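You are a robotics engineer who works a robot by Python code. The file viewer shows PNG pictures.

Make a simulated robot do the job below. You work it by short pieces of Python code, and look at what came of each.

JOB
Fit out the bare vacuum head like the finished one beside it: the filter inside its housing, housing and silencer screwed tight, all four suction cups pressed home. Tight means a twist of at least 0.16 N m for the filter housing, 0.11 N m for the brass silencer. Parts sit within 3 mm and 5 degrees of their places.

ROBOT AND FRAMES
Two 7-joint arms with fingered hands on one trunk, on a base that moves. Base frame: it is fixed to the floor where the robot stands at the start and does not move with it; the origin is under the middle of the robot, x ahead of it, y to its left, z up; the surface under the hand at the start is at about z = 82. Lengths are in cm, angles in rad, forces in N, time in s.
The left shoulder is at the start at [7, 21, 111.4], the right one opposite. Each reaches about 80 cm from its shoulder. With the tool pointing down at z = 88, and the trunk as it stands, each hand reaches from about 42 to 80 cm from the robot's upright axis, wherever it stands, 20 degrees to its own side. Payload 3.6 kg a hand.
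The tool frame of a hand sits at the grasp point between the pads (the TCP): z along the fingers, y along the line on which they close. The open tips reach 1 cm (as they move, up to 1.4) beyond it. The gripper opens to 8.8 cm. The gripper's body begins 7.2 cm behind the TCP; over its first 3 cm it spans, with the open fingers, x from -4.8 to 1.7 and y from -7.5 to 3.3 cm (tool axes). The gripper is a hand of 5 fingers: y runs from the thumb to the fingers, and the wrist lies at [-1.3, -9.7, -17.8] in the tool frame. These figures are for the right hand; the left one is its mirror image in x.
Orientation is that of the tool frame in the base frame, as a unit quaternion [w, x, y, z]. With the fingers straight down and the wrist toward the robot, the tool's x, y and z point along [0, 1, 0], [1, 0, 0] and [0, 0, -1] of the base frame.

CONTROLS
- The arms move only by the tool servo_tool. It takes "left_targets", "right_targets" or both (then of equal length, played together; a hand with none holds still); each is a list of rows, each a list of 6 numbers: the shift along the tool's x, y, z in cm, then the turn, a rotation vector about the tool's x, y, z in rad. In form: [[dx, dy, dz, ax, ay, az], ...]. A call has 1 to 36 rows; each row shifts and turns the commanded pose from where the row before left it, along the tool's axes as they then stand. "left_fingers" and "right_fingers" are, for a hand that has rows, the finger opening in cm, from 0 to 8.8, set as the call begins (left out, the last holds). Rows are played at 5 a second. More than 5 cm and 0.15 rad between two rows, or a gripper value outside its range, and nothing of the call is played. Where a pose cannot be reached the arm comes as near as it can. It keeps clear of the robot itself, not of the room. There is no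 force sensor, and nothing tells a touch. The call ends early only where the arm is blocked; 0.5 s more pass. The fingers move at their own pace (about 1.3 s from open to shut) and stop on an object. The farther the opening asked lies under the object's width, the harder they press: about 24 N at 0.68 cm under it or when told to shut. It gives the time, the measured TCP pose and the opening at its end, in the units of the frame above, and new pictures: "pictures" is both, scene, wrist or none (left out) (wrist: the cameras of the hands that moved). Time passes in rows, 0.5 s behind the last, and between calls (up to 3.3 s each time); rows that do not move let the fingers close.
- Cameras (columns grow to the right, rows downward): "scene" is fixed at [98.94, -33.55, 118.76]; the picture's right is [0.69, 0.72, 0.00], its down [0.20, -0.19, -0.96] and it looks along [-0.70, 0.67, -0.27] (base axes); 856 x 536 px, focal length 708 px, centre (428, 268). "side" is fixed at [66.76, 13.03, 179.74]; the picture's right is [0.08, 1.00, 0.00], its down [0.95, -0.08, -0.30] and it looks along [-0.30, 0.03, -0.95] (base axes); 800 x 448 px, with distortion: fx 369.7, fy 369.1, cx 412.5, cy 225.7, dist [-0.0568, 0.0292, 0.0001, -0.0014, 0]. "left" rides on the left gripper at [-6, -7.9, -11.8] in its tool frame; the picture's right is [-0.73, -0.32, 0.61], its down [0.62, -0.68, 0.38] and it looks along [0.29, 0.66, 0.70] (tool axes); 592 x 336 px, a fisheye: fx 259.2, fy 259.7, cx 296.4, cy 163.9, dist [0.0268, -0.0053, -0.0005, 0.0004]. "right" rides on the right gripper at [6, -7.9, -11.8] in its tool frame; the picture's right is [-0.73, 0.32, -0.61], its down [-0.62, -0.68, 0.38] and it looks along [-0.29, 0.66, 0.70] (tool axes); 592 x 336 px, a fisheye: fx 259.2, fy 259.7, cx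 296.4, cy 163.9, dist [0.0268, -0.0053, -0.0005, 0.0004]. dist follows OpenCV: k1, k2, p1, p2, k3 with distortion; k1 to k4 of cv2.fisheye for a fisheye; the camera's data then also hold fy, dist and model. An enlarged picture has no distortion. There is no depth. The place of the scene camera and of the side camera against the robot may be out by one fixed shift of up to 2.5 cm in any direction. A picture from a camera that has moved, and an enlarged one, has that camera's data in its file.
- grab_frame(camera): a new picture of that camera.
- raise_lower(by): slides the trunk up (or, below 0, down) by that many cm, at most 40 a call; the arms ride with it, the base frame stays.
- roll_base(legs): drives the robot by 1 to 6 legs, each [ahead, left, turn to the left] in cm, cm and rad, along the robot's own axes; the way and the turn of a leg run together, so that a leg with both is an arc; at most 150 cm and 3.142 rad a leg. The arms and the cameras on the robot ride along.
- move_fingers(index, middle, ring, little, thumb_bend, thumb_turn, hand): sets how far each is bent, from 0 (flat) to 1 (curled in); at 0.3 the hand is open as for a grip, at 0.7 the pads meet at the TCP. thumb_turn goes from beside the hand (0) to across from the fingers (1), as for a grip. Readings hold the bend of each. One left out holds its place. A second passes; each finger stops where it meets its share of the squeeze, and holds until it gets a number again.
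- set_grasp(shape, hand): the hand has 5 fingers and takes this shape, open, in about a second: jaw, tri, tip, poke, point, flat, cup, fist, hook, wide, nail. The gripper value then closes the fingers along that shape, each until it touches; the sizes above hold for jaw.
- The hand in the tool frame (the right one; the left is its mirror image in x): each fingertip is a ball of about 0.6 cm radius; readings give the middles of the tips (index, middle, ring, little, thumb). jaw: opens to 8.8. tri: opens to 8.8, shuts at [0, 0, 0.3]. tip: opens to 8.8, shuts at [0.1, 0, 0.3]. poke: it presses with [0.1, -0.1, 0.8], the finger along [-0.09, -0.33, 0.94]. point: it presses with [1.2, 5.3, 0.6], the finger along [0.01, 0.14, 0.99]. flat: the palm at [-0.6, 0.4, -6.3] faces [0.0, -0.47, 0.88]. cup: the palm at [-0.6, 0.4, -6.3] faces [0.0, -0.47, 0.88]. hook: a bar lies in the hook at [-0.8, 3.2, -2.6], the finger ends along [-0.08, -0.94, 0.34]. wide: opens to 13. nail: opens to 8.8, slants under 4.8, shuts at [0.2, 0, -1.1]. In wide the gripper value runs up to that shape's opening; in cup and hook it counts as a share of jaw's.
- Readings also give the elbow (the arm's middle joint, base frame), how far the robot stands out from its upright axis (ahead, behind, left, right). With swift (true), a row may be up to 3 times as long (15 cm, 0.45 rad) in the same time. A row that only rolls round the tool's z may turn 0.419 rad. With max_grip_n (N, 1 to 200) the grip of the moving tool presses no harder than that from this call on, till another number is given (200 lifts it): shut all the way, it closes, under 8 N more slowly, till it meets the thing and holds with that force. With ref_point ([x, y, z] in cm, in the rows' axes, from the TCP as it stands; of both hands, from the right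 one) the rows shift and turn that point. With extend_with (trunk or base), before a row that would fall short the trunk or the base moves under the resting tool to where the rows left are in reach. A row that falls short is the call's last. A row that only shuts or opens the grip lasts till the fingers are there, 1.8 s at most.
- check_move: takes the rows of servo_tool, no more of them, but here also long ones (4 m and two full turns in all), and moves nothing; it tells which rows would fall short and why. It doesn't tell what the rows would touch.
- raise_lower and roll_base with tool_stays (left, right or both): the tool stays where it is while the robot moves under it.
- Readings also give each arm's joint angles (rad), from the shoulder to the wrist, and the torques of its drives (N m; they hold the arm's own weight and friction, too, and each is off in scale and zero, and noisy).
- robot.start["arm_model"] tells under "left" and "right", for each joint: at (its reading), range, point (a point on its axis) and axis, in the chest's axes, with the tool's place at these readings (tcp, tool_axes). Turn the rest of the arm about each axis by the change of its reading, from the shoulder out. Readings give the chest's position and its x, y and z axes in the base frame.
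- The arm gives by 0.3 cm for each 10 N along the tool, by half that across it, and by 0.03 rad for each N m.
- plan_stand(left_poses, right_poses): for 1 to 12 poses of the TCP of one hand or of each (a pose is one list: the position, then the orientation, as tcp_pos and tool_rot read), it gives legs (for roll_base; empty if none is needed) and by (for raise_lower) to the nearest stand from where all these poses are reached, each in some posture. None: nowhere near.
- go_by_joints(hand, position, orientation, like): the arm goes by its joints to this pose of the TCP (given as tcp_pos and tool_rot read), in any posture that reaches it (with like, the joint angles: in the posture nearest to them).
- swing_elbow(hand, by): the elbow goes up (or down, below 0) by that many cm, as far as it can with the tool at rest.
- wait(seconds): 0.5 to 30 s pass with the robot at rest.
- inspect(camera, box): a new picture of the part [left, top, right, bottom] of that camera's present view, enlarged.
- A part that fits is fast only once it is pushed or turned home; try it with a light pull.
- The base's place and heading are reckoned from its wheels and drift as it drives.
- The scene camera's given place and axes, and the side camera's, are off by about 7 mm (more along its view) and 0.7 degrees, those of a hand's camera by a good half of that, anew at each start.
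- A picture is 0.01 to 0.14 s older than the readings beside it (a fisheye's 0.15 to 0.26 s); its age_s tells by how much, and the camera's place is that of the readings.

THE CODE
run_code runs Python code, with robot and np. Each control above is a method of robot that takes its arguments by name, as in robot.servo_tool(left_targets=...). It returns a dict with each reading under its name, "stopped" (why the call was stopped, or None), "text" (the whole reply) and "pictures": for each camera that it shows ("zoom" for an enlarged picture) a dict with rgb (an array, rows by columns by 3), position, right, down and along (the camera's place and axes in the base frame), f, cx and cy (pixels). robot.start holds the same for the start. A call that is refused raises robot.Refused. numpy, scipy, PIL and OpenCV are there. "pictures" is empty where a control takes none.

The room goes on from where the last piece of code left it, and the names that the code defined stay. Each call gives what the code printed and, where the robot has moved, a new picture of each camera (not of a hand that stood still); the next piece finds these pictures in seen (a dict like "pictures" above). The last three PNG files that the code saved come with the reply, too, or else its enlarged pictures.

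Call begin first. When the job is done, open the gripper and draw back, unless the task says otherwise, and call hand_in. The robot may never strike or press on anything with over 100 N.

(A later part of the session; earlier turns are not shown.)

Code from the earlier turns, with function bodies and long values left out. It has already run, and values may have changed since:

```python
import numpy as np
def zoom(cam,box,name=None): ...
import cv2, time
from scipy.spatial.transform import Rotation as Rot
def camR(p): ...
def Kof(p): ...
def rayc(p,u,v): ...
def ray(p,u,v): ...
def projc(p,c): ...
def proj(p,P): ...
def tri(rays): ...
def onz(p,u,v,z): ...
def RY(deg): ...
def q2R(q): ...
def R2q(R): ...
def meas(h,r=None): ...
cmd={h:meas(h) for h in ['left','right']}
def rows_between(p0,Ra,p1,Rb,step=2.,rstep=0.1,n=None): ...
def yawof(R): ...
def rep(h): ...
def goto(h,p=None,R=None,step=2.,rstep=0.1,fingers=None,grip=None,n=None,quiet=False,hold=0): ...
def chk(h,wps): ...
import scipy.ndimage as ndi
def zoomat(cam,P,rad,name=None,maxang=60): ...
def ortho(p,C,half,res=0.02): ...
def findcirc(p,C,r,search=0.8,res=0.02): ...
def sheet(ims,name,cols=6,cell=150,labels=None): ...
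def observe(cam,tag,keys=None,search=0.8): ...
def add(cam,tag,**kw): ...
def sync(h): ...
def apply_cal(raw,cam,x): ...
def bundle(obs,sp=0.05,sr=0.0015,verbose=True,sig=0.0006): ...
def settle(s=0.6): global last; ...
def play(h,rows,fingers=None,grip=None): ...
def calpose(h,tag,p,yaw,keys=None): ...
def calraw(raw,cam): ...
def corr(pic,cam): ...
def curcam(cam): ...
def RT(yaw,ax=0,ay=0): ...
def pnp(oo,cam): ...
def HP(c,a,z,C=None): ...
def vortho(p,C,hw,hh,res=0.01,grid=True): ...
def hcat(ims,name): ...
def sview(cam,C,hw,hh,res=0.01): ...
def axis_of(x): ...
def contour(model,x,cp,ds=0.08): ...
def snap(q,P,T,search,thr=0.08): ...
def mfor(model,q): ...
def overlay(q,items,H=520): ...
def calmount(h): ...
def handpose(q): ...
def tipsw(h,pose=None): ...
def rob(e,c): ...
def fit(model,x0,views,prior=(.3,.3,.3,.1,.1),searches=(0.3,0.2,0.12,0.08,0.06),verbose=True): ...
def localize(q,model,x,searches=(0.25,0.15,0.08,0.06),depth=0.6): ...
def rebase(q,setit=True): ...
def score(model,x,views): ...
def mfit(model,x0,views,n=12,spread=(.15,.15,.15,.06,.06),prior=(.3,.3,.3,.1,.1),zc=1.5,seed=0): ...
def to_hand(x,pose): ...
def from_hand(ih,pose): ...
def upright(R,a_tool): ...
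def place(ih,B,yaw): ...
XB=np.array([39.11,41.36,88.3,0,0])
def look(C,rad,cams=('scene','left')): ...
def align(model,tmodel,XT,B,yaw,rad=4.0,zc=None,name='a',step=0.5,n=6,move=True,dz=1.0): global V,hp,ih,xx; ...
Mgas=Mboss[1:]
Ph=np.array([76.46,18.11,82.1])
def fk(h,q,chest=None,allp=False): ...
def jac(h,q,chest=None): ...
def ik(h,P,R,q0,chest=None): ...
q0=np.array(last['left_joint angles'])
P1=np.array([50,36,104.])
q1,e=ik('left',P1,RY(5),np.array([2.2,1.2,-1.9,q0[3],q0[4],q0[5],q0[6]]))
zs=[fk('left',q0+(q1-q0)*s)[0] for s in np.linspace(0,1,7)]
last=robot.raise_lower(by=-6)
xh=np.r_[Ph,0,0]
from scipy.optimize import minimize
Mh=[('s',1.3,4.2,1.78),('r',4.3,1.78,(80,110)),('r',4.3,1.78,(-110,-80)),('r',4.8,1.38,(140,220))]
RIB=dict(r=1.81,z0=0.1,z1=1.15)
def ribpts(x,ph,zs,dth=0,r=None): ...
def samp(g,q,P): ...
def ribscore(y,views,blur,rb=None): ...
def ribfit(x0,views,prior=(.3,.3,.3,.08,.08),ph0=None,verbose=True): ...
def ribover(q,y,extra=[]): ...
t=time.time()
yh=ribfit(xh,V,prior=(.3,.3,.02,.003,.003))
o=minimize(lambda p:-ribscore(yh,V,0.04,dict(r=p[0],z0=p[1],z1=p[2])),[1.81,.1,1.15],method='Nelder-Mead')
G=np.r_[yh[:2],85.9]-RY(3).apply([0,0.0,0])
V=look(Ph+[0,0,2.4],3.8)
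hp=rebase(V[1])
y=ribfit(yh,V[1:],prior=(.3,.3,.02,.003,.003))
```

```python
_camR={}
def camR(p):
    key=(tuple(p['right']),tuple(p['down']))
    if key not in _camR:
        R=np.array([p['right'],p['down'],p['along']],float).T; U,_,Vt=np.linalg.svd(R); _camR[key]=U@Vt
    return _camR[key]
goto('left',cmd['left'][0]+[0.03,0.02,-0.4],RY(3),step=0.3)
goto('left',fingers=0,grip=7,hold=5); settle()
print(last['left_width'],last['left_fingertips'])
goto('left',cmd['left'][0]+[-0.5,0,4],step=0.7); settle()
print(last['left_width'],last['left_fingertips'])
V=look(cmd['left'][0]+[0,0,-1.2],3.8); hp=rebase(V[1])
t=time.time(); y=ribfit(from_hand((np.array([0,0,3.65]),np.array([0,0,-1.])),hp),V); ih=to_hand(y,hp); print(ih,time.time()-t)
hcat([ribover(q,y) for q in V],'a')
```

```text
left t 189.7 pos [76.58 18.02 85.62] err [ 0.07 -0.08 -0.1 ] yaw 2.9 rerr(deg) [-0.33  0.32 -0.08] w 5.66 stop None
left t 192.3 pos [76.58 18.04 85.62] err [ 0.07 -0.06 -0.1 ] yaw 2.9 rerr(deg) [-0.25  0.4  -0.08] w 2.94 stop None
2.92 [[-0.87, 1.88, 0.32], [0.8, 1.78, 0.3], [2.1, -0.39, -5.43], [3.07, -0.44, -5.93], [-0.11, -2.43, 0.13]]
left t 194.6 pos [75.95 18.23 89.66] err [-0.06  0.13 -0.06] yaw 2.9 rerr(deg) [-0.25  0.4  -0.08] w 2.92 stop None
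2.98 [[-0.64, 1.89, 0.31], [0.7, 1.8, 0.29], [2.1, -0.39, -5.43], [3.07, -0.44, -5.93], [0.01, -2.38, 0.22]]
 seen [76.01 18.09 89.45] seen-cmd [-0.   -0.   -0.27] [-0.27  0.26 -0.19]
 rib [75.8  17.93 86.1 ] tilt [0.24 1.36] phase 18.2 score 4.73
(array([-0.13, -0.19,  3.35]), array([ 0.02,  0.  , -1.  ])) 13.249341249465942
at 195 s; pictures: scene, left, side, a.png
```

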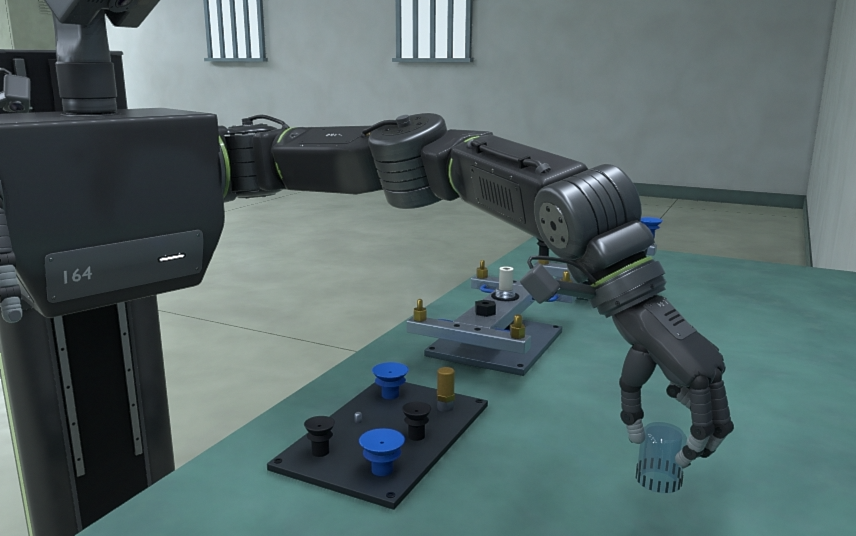

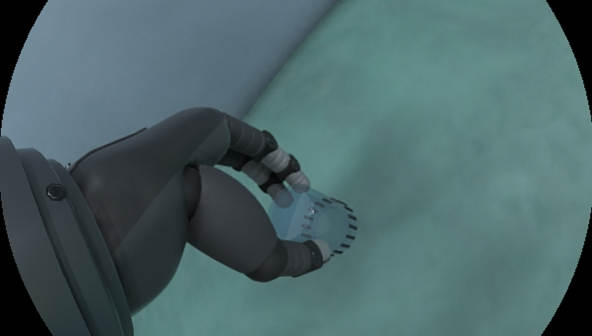

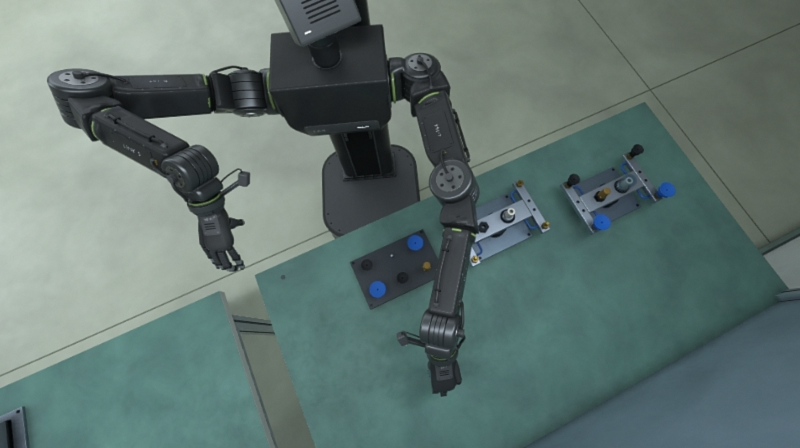

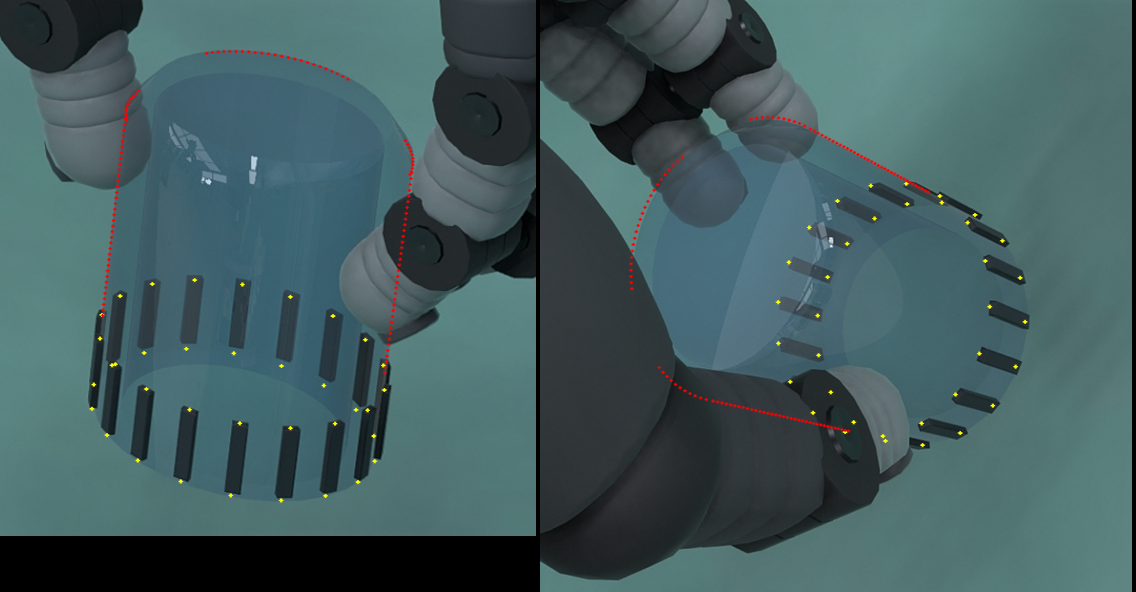

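```python
goto('left',[66,22,101],RY(5),step=1.5)
last=robot.raise_lower(by=10); settle(); sync('left'); sync('right')
goto('left',[56,32,100],RY(10),step=1.5)
last=robot.raise_lower(by=14); settle(); sync('left'); sync('right')
goto('left',[42,40,101],RY(10),step=1.5); settle()
print(last['left_joint angles'],last['left_elbow'],last['chest position'],last['left_width'])
P=[39.1,41.4,92]
print(chk('left',[(P,RY(10))]+[(P,RY(a)) for a in range(20,141,10)])['text'].split('\n')[0])
print(chk('left',[(P,RY(10))]+[(P,RY(-a)) for a in range(0,141,10)])['text'].split('\n')[0])
```

```text
left t 198.6 pos [ 65.95  22.   101.03] err [-0.05  0.    0.03] yaw 4.9 rerr(deg) [ 0.01 -0.16 -0.06] w 2.88 stop None
left t 204.1 pos [ 55.98  31.97 100.07] err [-0.02 -0.03  0.07] yaw 10.0 rerr(deg) [-0.07 -0.09 -0.02] w 2.87 stop None
left t 210.6 pos [ 41.86  40.05 101.14] err [-0.14  0.05  0.14] yaw 10.4 rerr(deg) [0.15 0.18 0.39] w 2.82 stop None
[1.848, 1.66, -2.222, 2.183, 0.757, -0.866, 1.031] [7.37, 51.89, 128.02] [0.25, 0.11, 129.86] 2.82
left hand would fall short: row 14 (row 14: joint 6, 7 at its end (1 is at the shoulder); short by 0.3 cm and 0.192 rad; another posture of the arm reaches the last pose; with extend_with the robot looks for a place from which the rows are in reach)
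every row is in reach
at 211 s; pictures: scene, right, left, side
```

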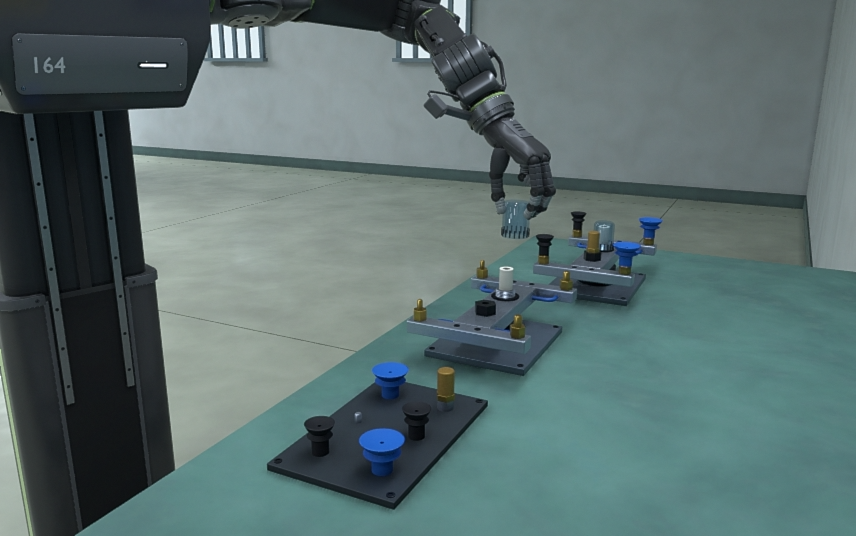

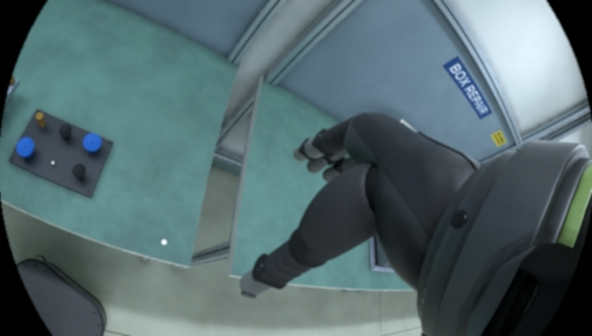

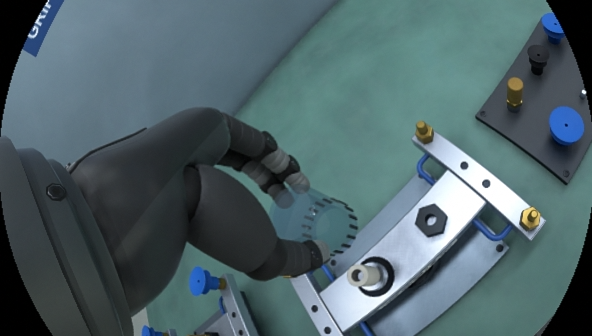

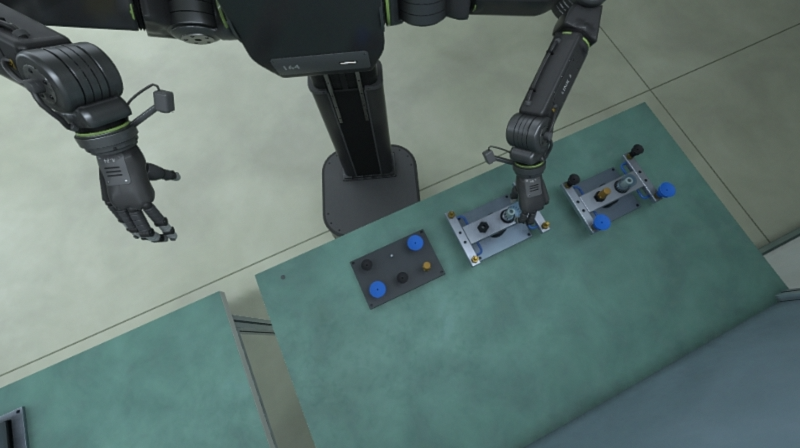

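```python
RIB=dict(r=1.82,z0=0.08,z1=1.13)
def halign(B,yaw,zc,rad=4.4,move=True,step=0.6,name='a',prior=(.3,.3,.3,.08,.08)):
    global ih,V,hp,yy
    if move: goto('left',*place(ih,B,yaw),step=step,rstep=0.08); settle()
    V=look([XB[0],XB[1],zc],rad)
    for q in V: localize(q,Mgas,XB)
    hp=rebase(V[1]); yy=ribfit(from_hand(ih,hp),V,prior=prior); ih=to_hand(yy,hp)
    print(' off',yy[:2]-XB[:2],'z %.2f'%yy[2],'ih',ih[0],np.degrees(ih[1][:2]),last['left_width'],last['left_fingertips'][:2],last['left_fingertips'][4])
    hcat([ribover(q,yy,[(Mgas,XB)]) for q in V],name)
goto('left',*place(ih,[39.11,41.36,95.5],5),step=1)
halign([39.11,41.36,93.2],5,92.5,rad=5.5)
```

```text
left t 212.5 pos [39.09 41.4  99.1 ] err [-0.21 -0.05  0.25] yaw 5.5 rerr(deg) [-0.14  0.3   0.52] w 2.82 stop None
left t 213.8 pos [39.12 41.28 96.77] err [-0.18 -0.17  0.22] yaw 5.5 rerr(deg) [-0.22  0.38  0.52] w 2.79 stop None
 loc scene [ 0.03 -0.03 -0.02] 84/129
 loc left [-0.07 -0.11  0.04] 124/129
 seen [39.14 41.26 96.83] seen-cmd [-0.16 -0.19  0.28] [-0.26  0.36  0.5 ]
 rib [39.03 41.19 93.18] tilt [0.77 0.82] phase 1.2 score 4.81
 off [-0.08 -0.17] z 93.18 ih [-0.11 -0.09  3.65] [1.6 0.5] 2.79 [[-0.67, 1.77, 0.3], [0.7, 1.8, 0.29]] [-0.04, -2.5, 0.23]
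at 214 s; pictures: scene, left, side, a.png
```

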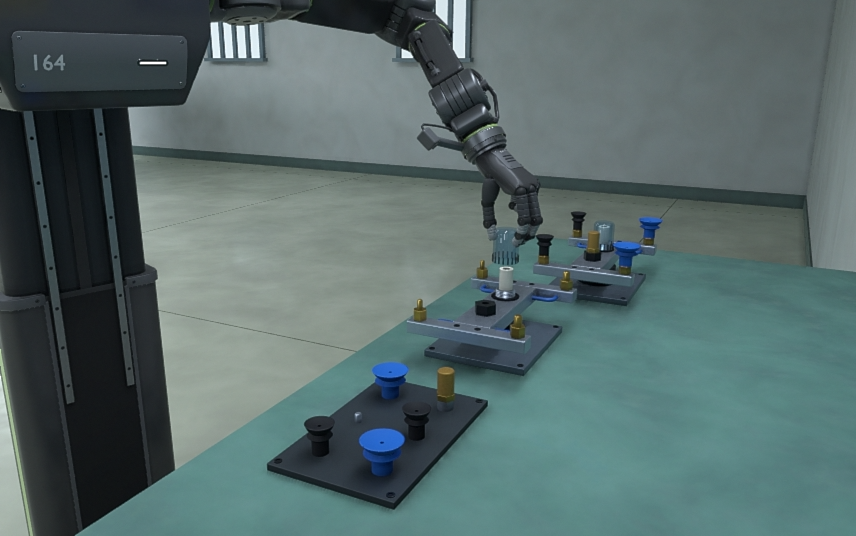

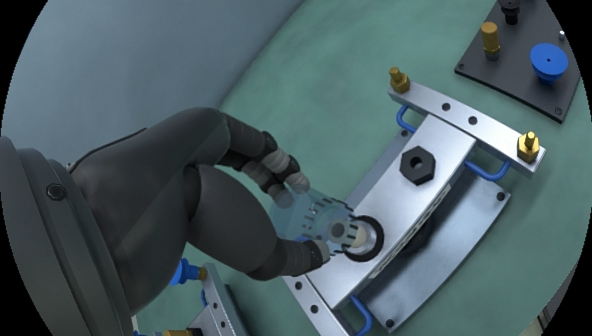

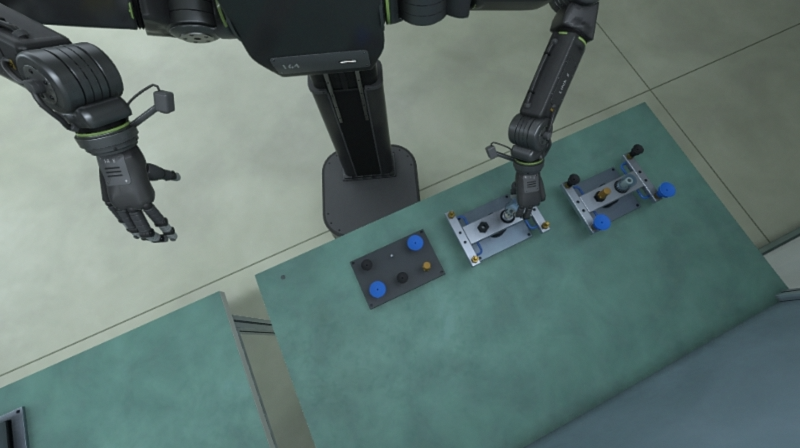

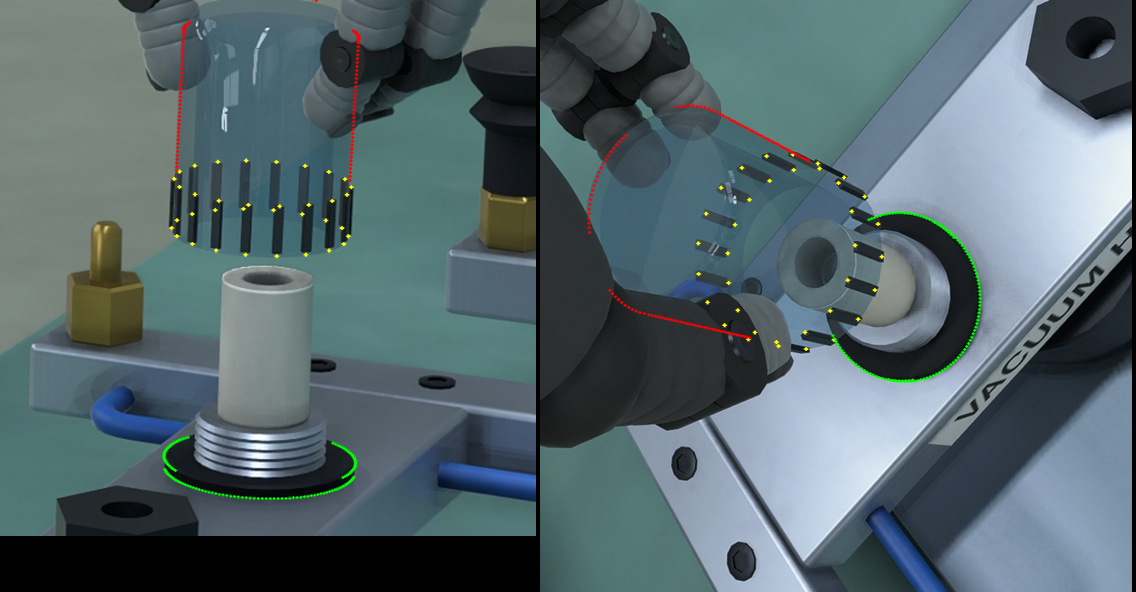

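```python
goto('left',*place(ih,[39.11,41.36,92.9],5),step=0.5)
halign([39.11,41.36,89.75],5,91.2,rad=4.2)
```

```text
left t 214.9 pos [39.27 41.34 96.44] err [ 0.1  -0.03 -0.12] yaw 4.9 rerr(deg) [ 0.24 -0.12 -0.06] w 2.79 stop None
left t 216.5 pos [39.28 41.37 93.27] err [ 0.11 -0.   -0.14] yaw 4.8 rerr(deg) [ 0.08 -0.13 -0.22] w 2.79 stop None
 loc scene [ 0.02 -0.03 -0.02] 81/129
 loc left [-0.08  0.07  0.09] 114/129
 seen [39.21 41.38 93.35] seen-cmd [ 0.04  0.01 -0.05] [ 0.13 -0.11 -0.22]
 rib [39.15 41.36 89.73] tilt [-0.25  0.15] phase 0.5 score 3.76
 off [ 0.04 -0.  ] z 89.73 ih [-0.13 -0.11  3.62] [1.89 0.38] 2.79 [[-0.67, 1.77, 0.3], [0.7, 1.8, 0.29]] [-0.04, -2.5, 0.23]
at 217 s; pictures: scene, left, side, a.png
```

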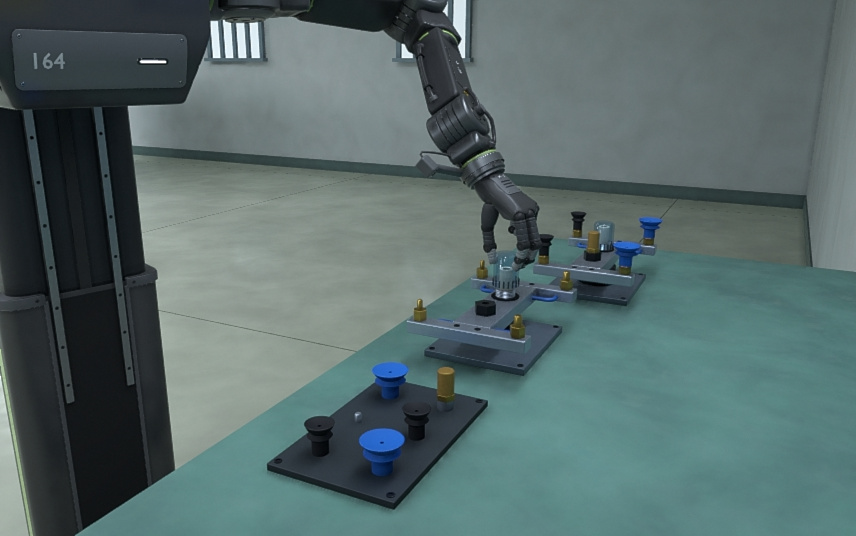

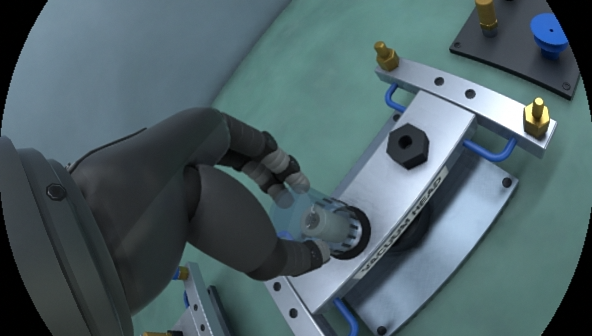

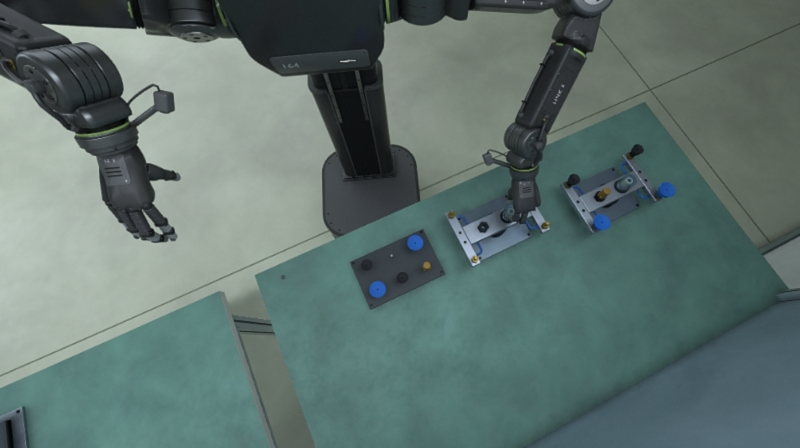

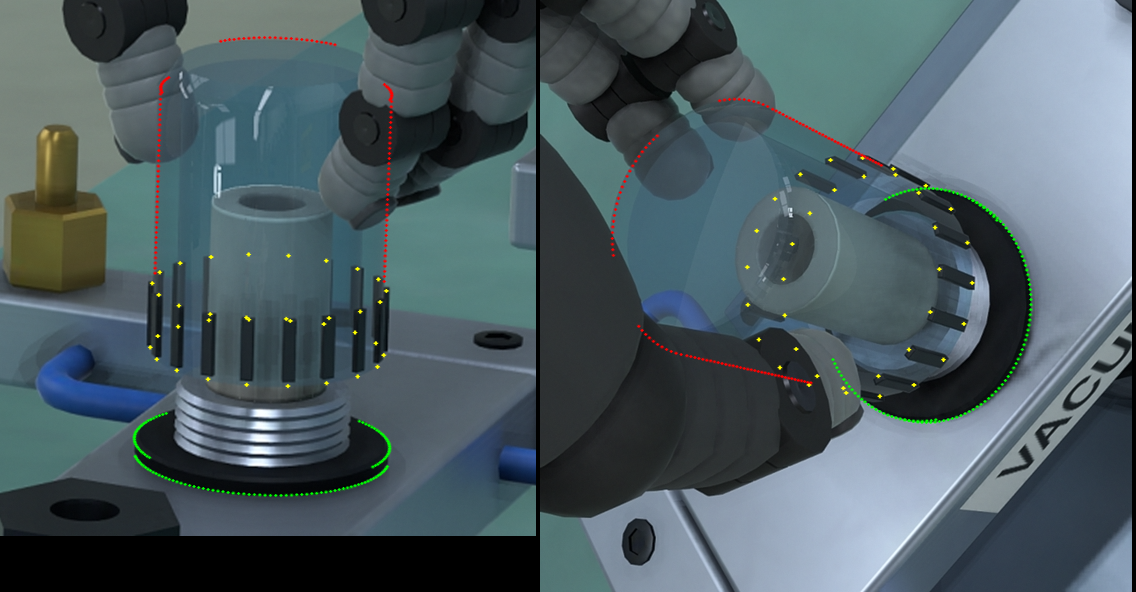

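```python
halign([39.11,41.36,88.85],5,90.8,rad=4.0,step=0.2)
print(last['left_joint torques'])
```

```text
left t 218.4 pos [39.17 41.32 92.47] err [-0.02 -0.06 -0.  ] yaw 4.8 rerr(deg) [-0.11 -0.35 -0.22] w 2.81 stop None
 loc scene [ 0.02 -0.03 -0.02] 80/129
 loc left [ 0.   -0.02  0.07] 107/129
 seen [39.22 41.38 92.5 ] seen-cmd [ 0.03 -0.    0.03] [-0.06 -0.27 -0.19]
 rib [39.12 41.36 88.95] tilt [ 0.23 -0.4 ] phase 0.6 score 3.40
 off [ 0.01 -0.  ] z 88.95 ih [-0.12 -0.14  3.55] [1.4  0.84] 2.82 [[-0.74, 1.98, 0.28], [0.7, 1.8, 0.29]] [-0.01, -2.47, 0.28]
[4.08, -1.08, 4.14, 0.91, -0.06, 0.06, -0.06]
at 219 s; pictures: scene, left, side, a.png
```

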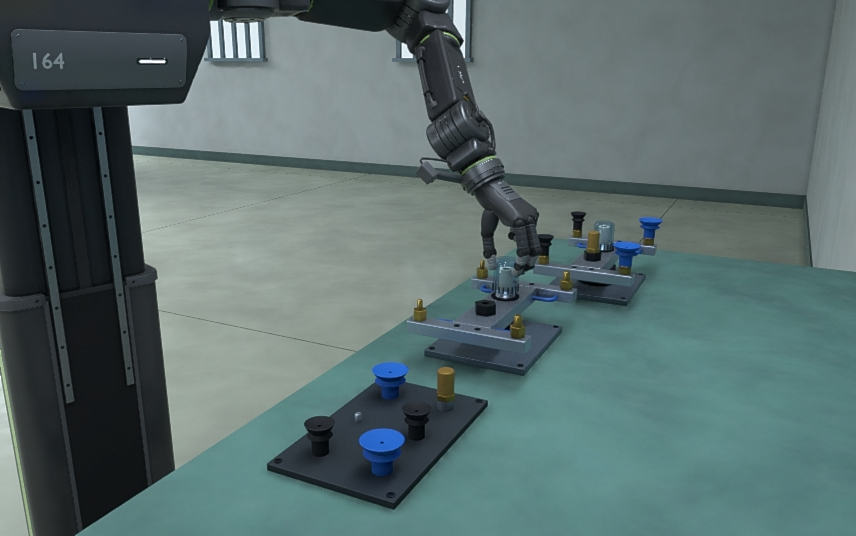

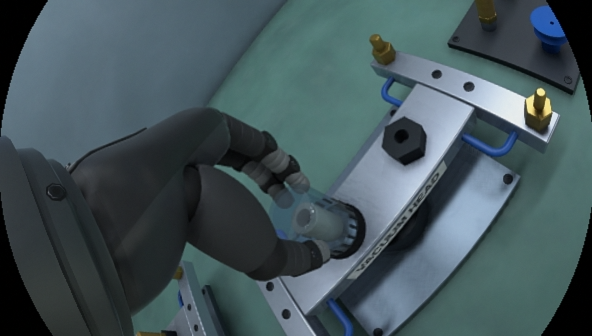

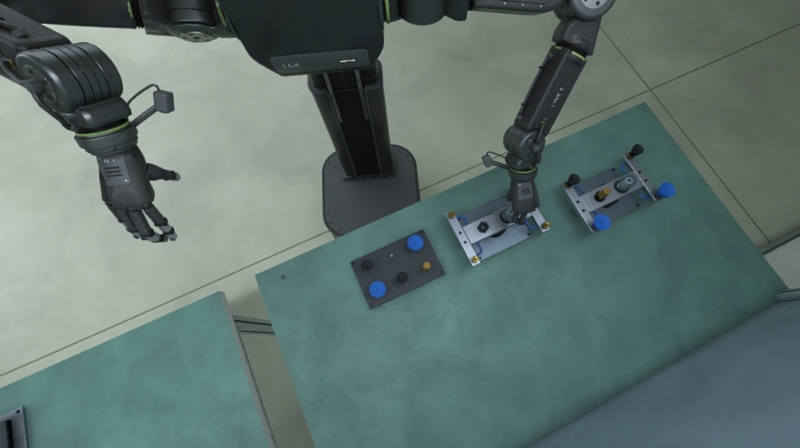

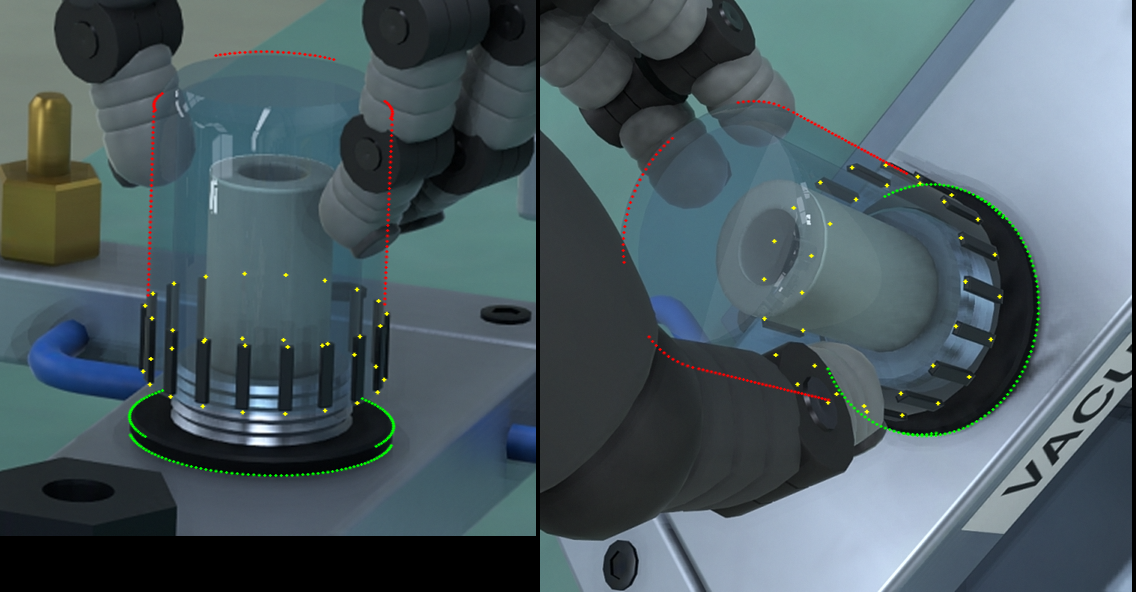

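```python
def twist(C,deg,dz=0.,rstep=0.09,fingers=None,grip=None,hold=0,h='left',quiet=False):
    p0,Ra=cmd[h]; n=max(1,int(np.ceil(abs(np.radians(deg))/rstep))); rows=[]; pp,Rp=p0,Ra; C=np.array([C[0],C[1],p0[2]])
    for i in range(1,n+1):
        Q=Rot.from_euler('z',deg*i/n,degrees=True); p=C+Q.apply(p0-C)+[0,0,dz*i/n]; R=Q*Ra
        rows+=rows_between(pp,Rp,p,R,n=1); pp,Rp=p,R
    ok=play(h,rows+[[0.]*6]*hold,fingers,grip)
    if not quiet: rep(h)
    return ok
def hmeas(z,name='a',cams=('scene','left'),prior=(.1,.1,.3,.03,.03),rb=True):
    global V,yy,hp
    V=look([XB[0],XB[1],90.8],4.0,cams)
    for q in V: localize(q,Mgas,XB)
    if 'left' in cams: hp=rebase(V[1],rb)
    yy=ribfit([XB[0],XB[1],z,0,0],V,prior=prior)
    print(' w',last['left_width'],last['left_fingertips'][:2],last['left_fingertips'][4],'tq',last['left_joint torques'])
    hcat([ribover(q,yy,[(Mgas,XB)]) for q in V],name)
goto('left',cmd['left'][0]+[0,0,-0.15],step=0.1)
twist(XB,-90,-0.05); settle()
print(last['left_joint angles'])
hmeas(88.9,rb=False)
```

```text
left t 219.4 pos [39.17 41.32 92.44] err [-0.05 -0.06  0.09] yaw 4.8 rerr(deg) [-0.05 -0.08 -0.03] w 2.82 stop None
left t 223.5 pos [39.15 41.2  92.23] err [ 0.02 -0.05 -0.07] yaw -85.2 rerr(deg) [-0.36  0.22 -0.01] w 3.0 stop None
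[1.426, 1.367, -2.08, 1.471, 2.44, -0.948, -1.915]
 loc scene [ 0.02 -0.03 -0.02] 79/129
 loc left [ 0.02 -0.04  0.04] 107/129
 seen [39.14 41.33 92.39] seen-cmd [0.02 0.08 0.09] [-0.27  0.15 -0.18]
 rib [39.15 41.33 88.92] tilt [-0.88 -0.15] phase 12.2 score 3.80
 w 3.0 [[-0.71, 1.89, 0.29], [0.7, 1.8, 0.29]] [-0.05, -2.45, 0.25] tq [6.59, 1.83, 4.07, -0.29, -0.04, -0.04, -0.09]
at 224 s; pictures: scene, left, side, a.png
```

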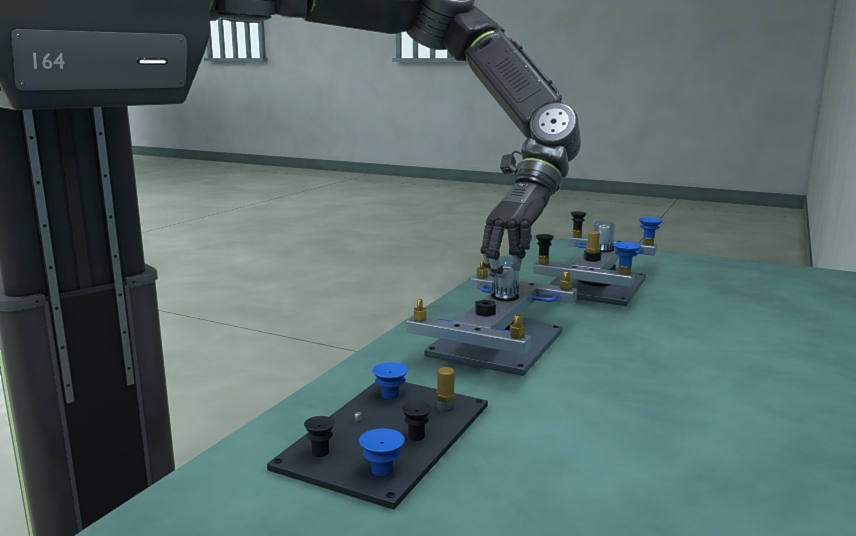

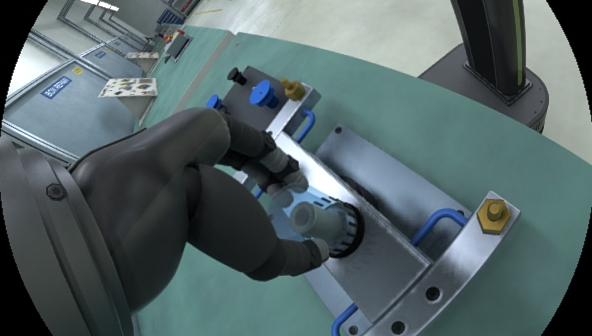

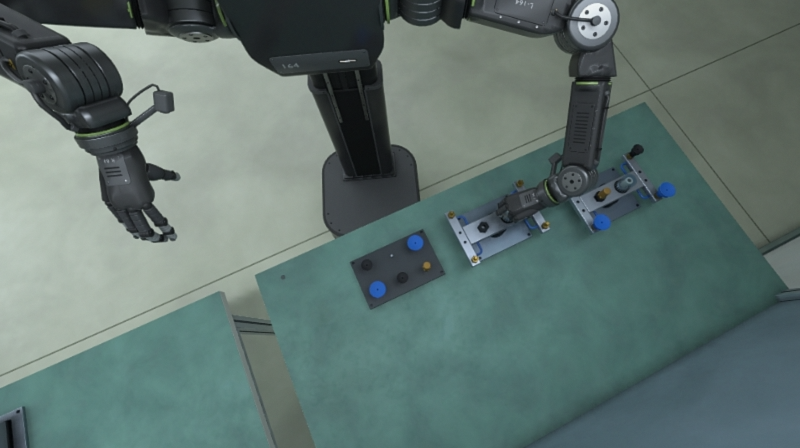

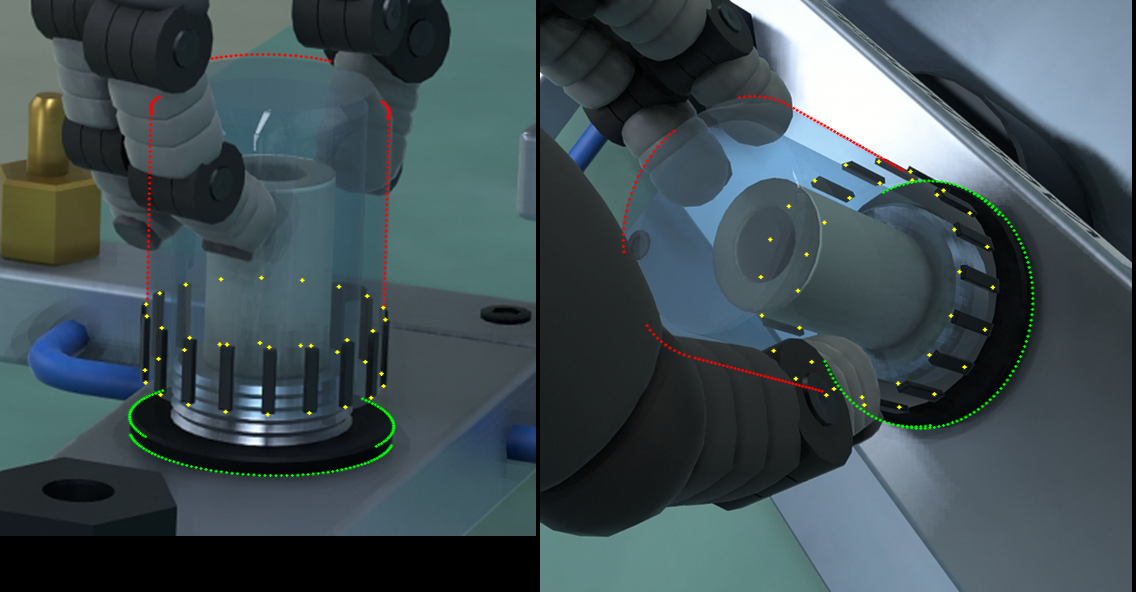

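```python
def gpose(C,z,yaw,off=(0,-0.15)):
    R=RY(yaw); return np.r_[C[0],C[1],z]-R.apply([off[0],off[1],0]),R
def windback(C,z,yaw,w,tm,XT,off=(0,-0.15),rad=4.0,zc=90.8):
    goto('left',fingers=w,hold=3,quiet=True)
    twist(C,yaw-yawof(cmd['left'][1]),rstep=0.14,quiet=True)
    goto('left',*gpose(C,z,yaw,off),quiet=True); settle()
    q=zoomat('left',[C[0],C[1],zc],rad); localize(q,tm,XT); rebase(q)
    goto('left',*gpose(C,z,yaw,off),quiet=True); print(' ja',last['left_joint angles'])
windback(XB,92.2,95,5.2,Mgas,XB)
hmeas(88.9,'a',rb=False)
goto('left',fingers=0,grip=7,hold=4)
twist(XB,-180,-0.15); settle()
hmeas(88.8,'b',rb=False)
```

```text
loc left [ 0.03 -0.1   0.03] 96/129
 seen [39.25 41.5  92.19] seen-cmd [ 0.15 -0.01 -0.01] [0.21 0.28 0.36]
 ja [1.733, 1.056, -2.499, 1.936, 0.998, -1.391, 2.749]
 loc scene [ 0.02 -0.03 -0.02] 84/129
 loc left [ 0.1  -0.08 -0.  ] 99/129
 seen [39.08 41.54 92.16] seen-cmd [-0.01  0.03 -0.04] [-0.13  0.01 -0.19]
 rib [39.09 41.4  88.87] tilt [-0.02 -0.2 ] phase 12.4 score 3.60
 w 5.15 [[-0.73, 3.2, 0.28], [0.7, 3.25, 0.27]] [-0.02, -3.28, 0.19] tq [9.56, -2.07, 4.34, 0.11, -0.18, -0.33, 0.0]
left t 235.7 pos [38.92 41.57 92.18] err [-0.18  0.06 -0.02] yaw 94.8 rerr(deg) [-0.23 -0.01 -0.19] w 2.9 stop None
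left t 243.1 pos [39.07 41.37 92.21] err [-0.05  0.16  0.16] yaw -84.8 rerr(deg) [ 0.01 -0.34  0.16] w 2.9 stop None
 loc scene [ 0.02 -0.03 -0.02] 78/129
 loc left [ 0.04  0.03 -0.03] 102/129
 seen [39.12 41.44 92.22] seen-cmd [-0.01  0.23  0.17] [ 0.04 -0.33 -0.09]
 rib [39.11 41.36 88.85] tilt [ 0.57 -0.62] phase 12.2 score 3.81
 w 2.93 [[-0.81, 1.98, 0.42], [0.64, 1.97, 0.4]] [0.08, -2.25, 0.15] tq [6.56, 6.3, 3.63, -1.64, -0.59, -0.74, 0.05]
at 244 s; pictures: scene, side, a.png, b.png
```

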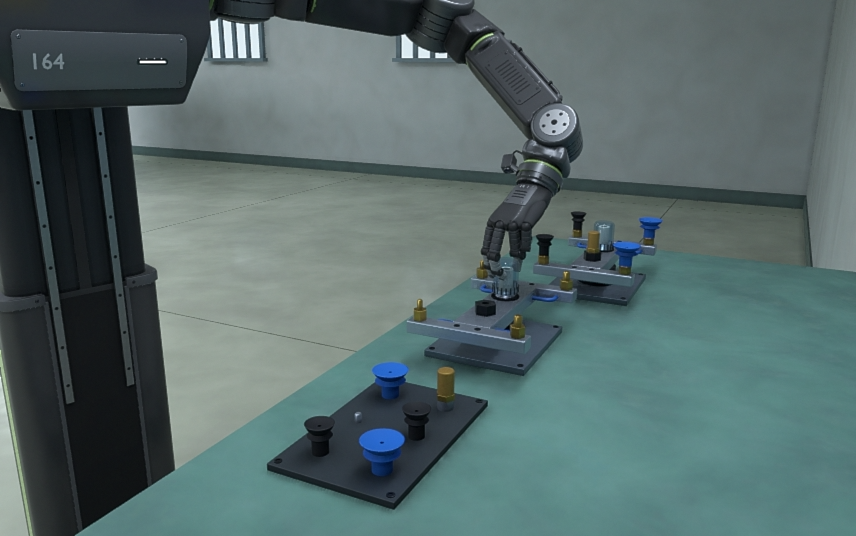

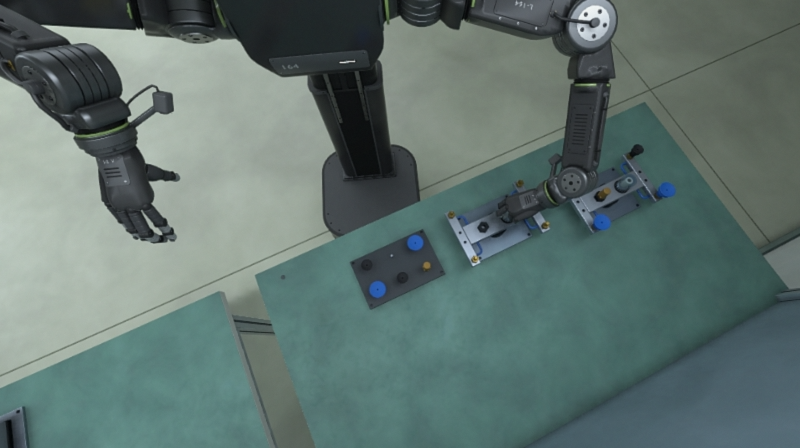

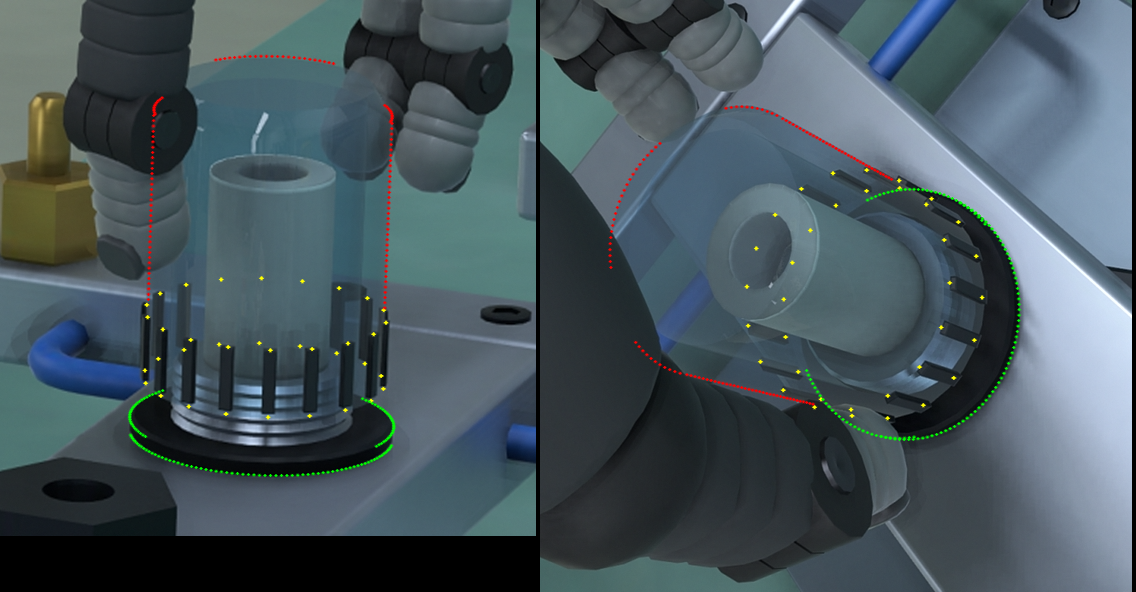

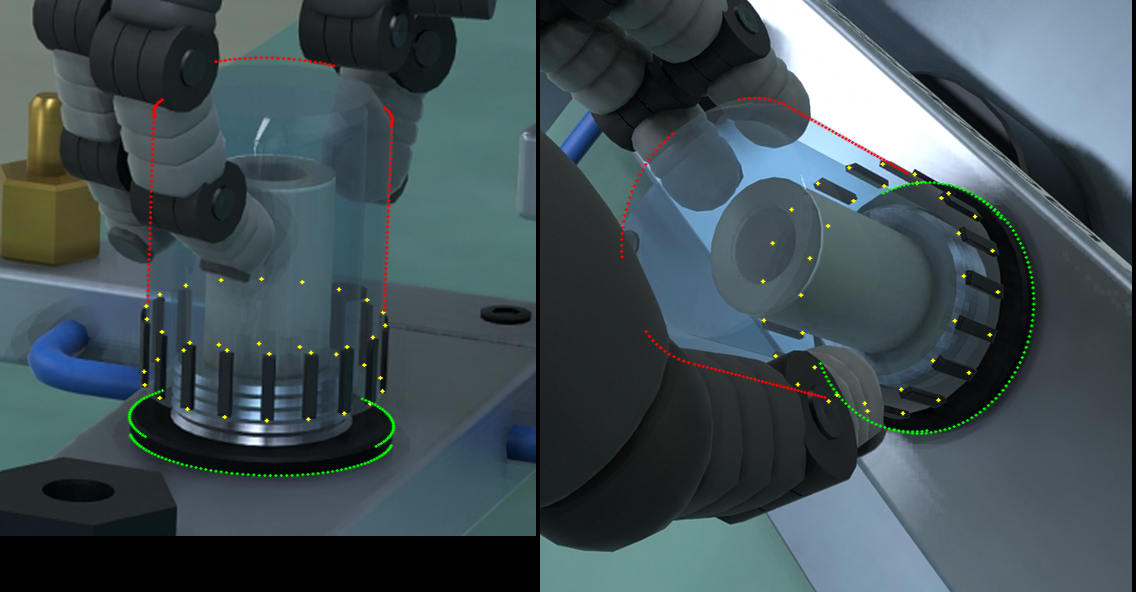

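```python
cmd['left']=(cmd['left'][0]+[-0.05,0.1,0.07],cmd['left'][1])
def wind(C,z,yaw,w,off=(0,-0.15)):
    goto('left',fingers=w,hold=3,quiet=True)
    twist(C,yaw-yawof(cmd['left'][1]),rstep=0.14,quiet=True)
    goto('left',*gpose(C,z,yaw,off),quiet=True)
def hscene(z):
    global V,yy
    V=look([XB[0],XB[1],90.8],4.0,('scene',)); V[0]['position']=V[0]['position']+[0.02,-0.03,-0.02]
    yy=ribfit([XB[0],XB[1],z,0,0],V,prior=(.01,.01,.3,.003,.003))
    print(' w',last['left_width'],last['left_fingertips'][:2],last['left_fingertips'][4],'tq',last['left_joint torques'])
    return ribover(V[0],yy,[(Mgas,XB)])
ims=[hscene(88.82)]
for i in range(3):
    wind(XB,92.1,85,5.2)
    goto('left',fingers=0,grip=7,hold=4,quiet=True)
    twist(XB,-170,-0.1); settle()
    ims.append(hscene(yy[2]-0.09))
hcat(ims[1:],'a')
```

```text
rib [39.11 41.36 88.83] tilt [0.04 0.02] phase 12.2 score 1.93
 w 2.93 [[-0.81, 1.98, 0.42], [0.64, 1.97, 0.4]] [0.08, -2.25, 0.15] tq [6.56, 6.3, 3.63, -1.64, -0.59, -0.74, 0.05]
left t 260.7 pos [39.07 41.28 92.3 ] err [-0.05  0.07  0.3 ] yaw -84.8 rerr(deg) [ 0.01 -0.23  0.16] w 2.83 stop None
 rib [39.11 41.36 88.77] tilt [0.02 0.01] phase 2.1 score 1.79
 w 2.83 [[-0.82, 1.94, 0.43], [0.76, 1.86, 0.39]] [0.1, -2.3, 0.26] tq [8.27, 4.91, 5.11, -1.75, -0.27, 0.06, -0.09]
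left t 278.4 pos [39.19 41.36 92.26] err [0.07 0.15 0.26] yaw -85.1 rerr(deg) [-0.1  -0.23 -0.07] w 2.86 stop None
 rib [39.11 41.36 88.67] tilt [ 0.01 -0.02] phase 2.5 score 1.67
 w 2.93 [[-0.69, 2.09, 0.41], [0.64, 1.88, 0.32]] [0.03, -2.29, 0.17] tq [6.64, 5.83, 3.73, -1.77, -0.55, -0.62, 0.01]
left t 296.5 pos [39.08 41.29 92.43] err [-0.04  0.08  0.43] yaw -85.0 rerr(deg) [-0.11 -0.    0.04] w 2.68 stop None
 rib [39.11 41.36 88.6 ] tilt [-0.02 -0.02] phase 13.9 score 1.61
 w 2.68 [[-0.75, 1.89, 0.47], [0.82, 1.89, 0.44]] [0.05, -2.3, 0.26] tq [9.28, 5.89, 5.67, -3.47, -0.68, 0.7, -0.18]
at 297 s; pictures: scene, side, a.png
```

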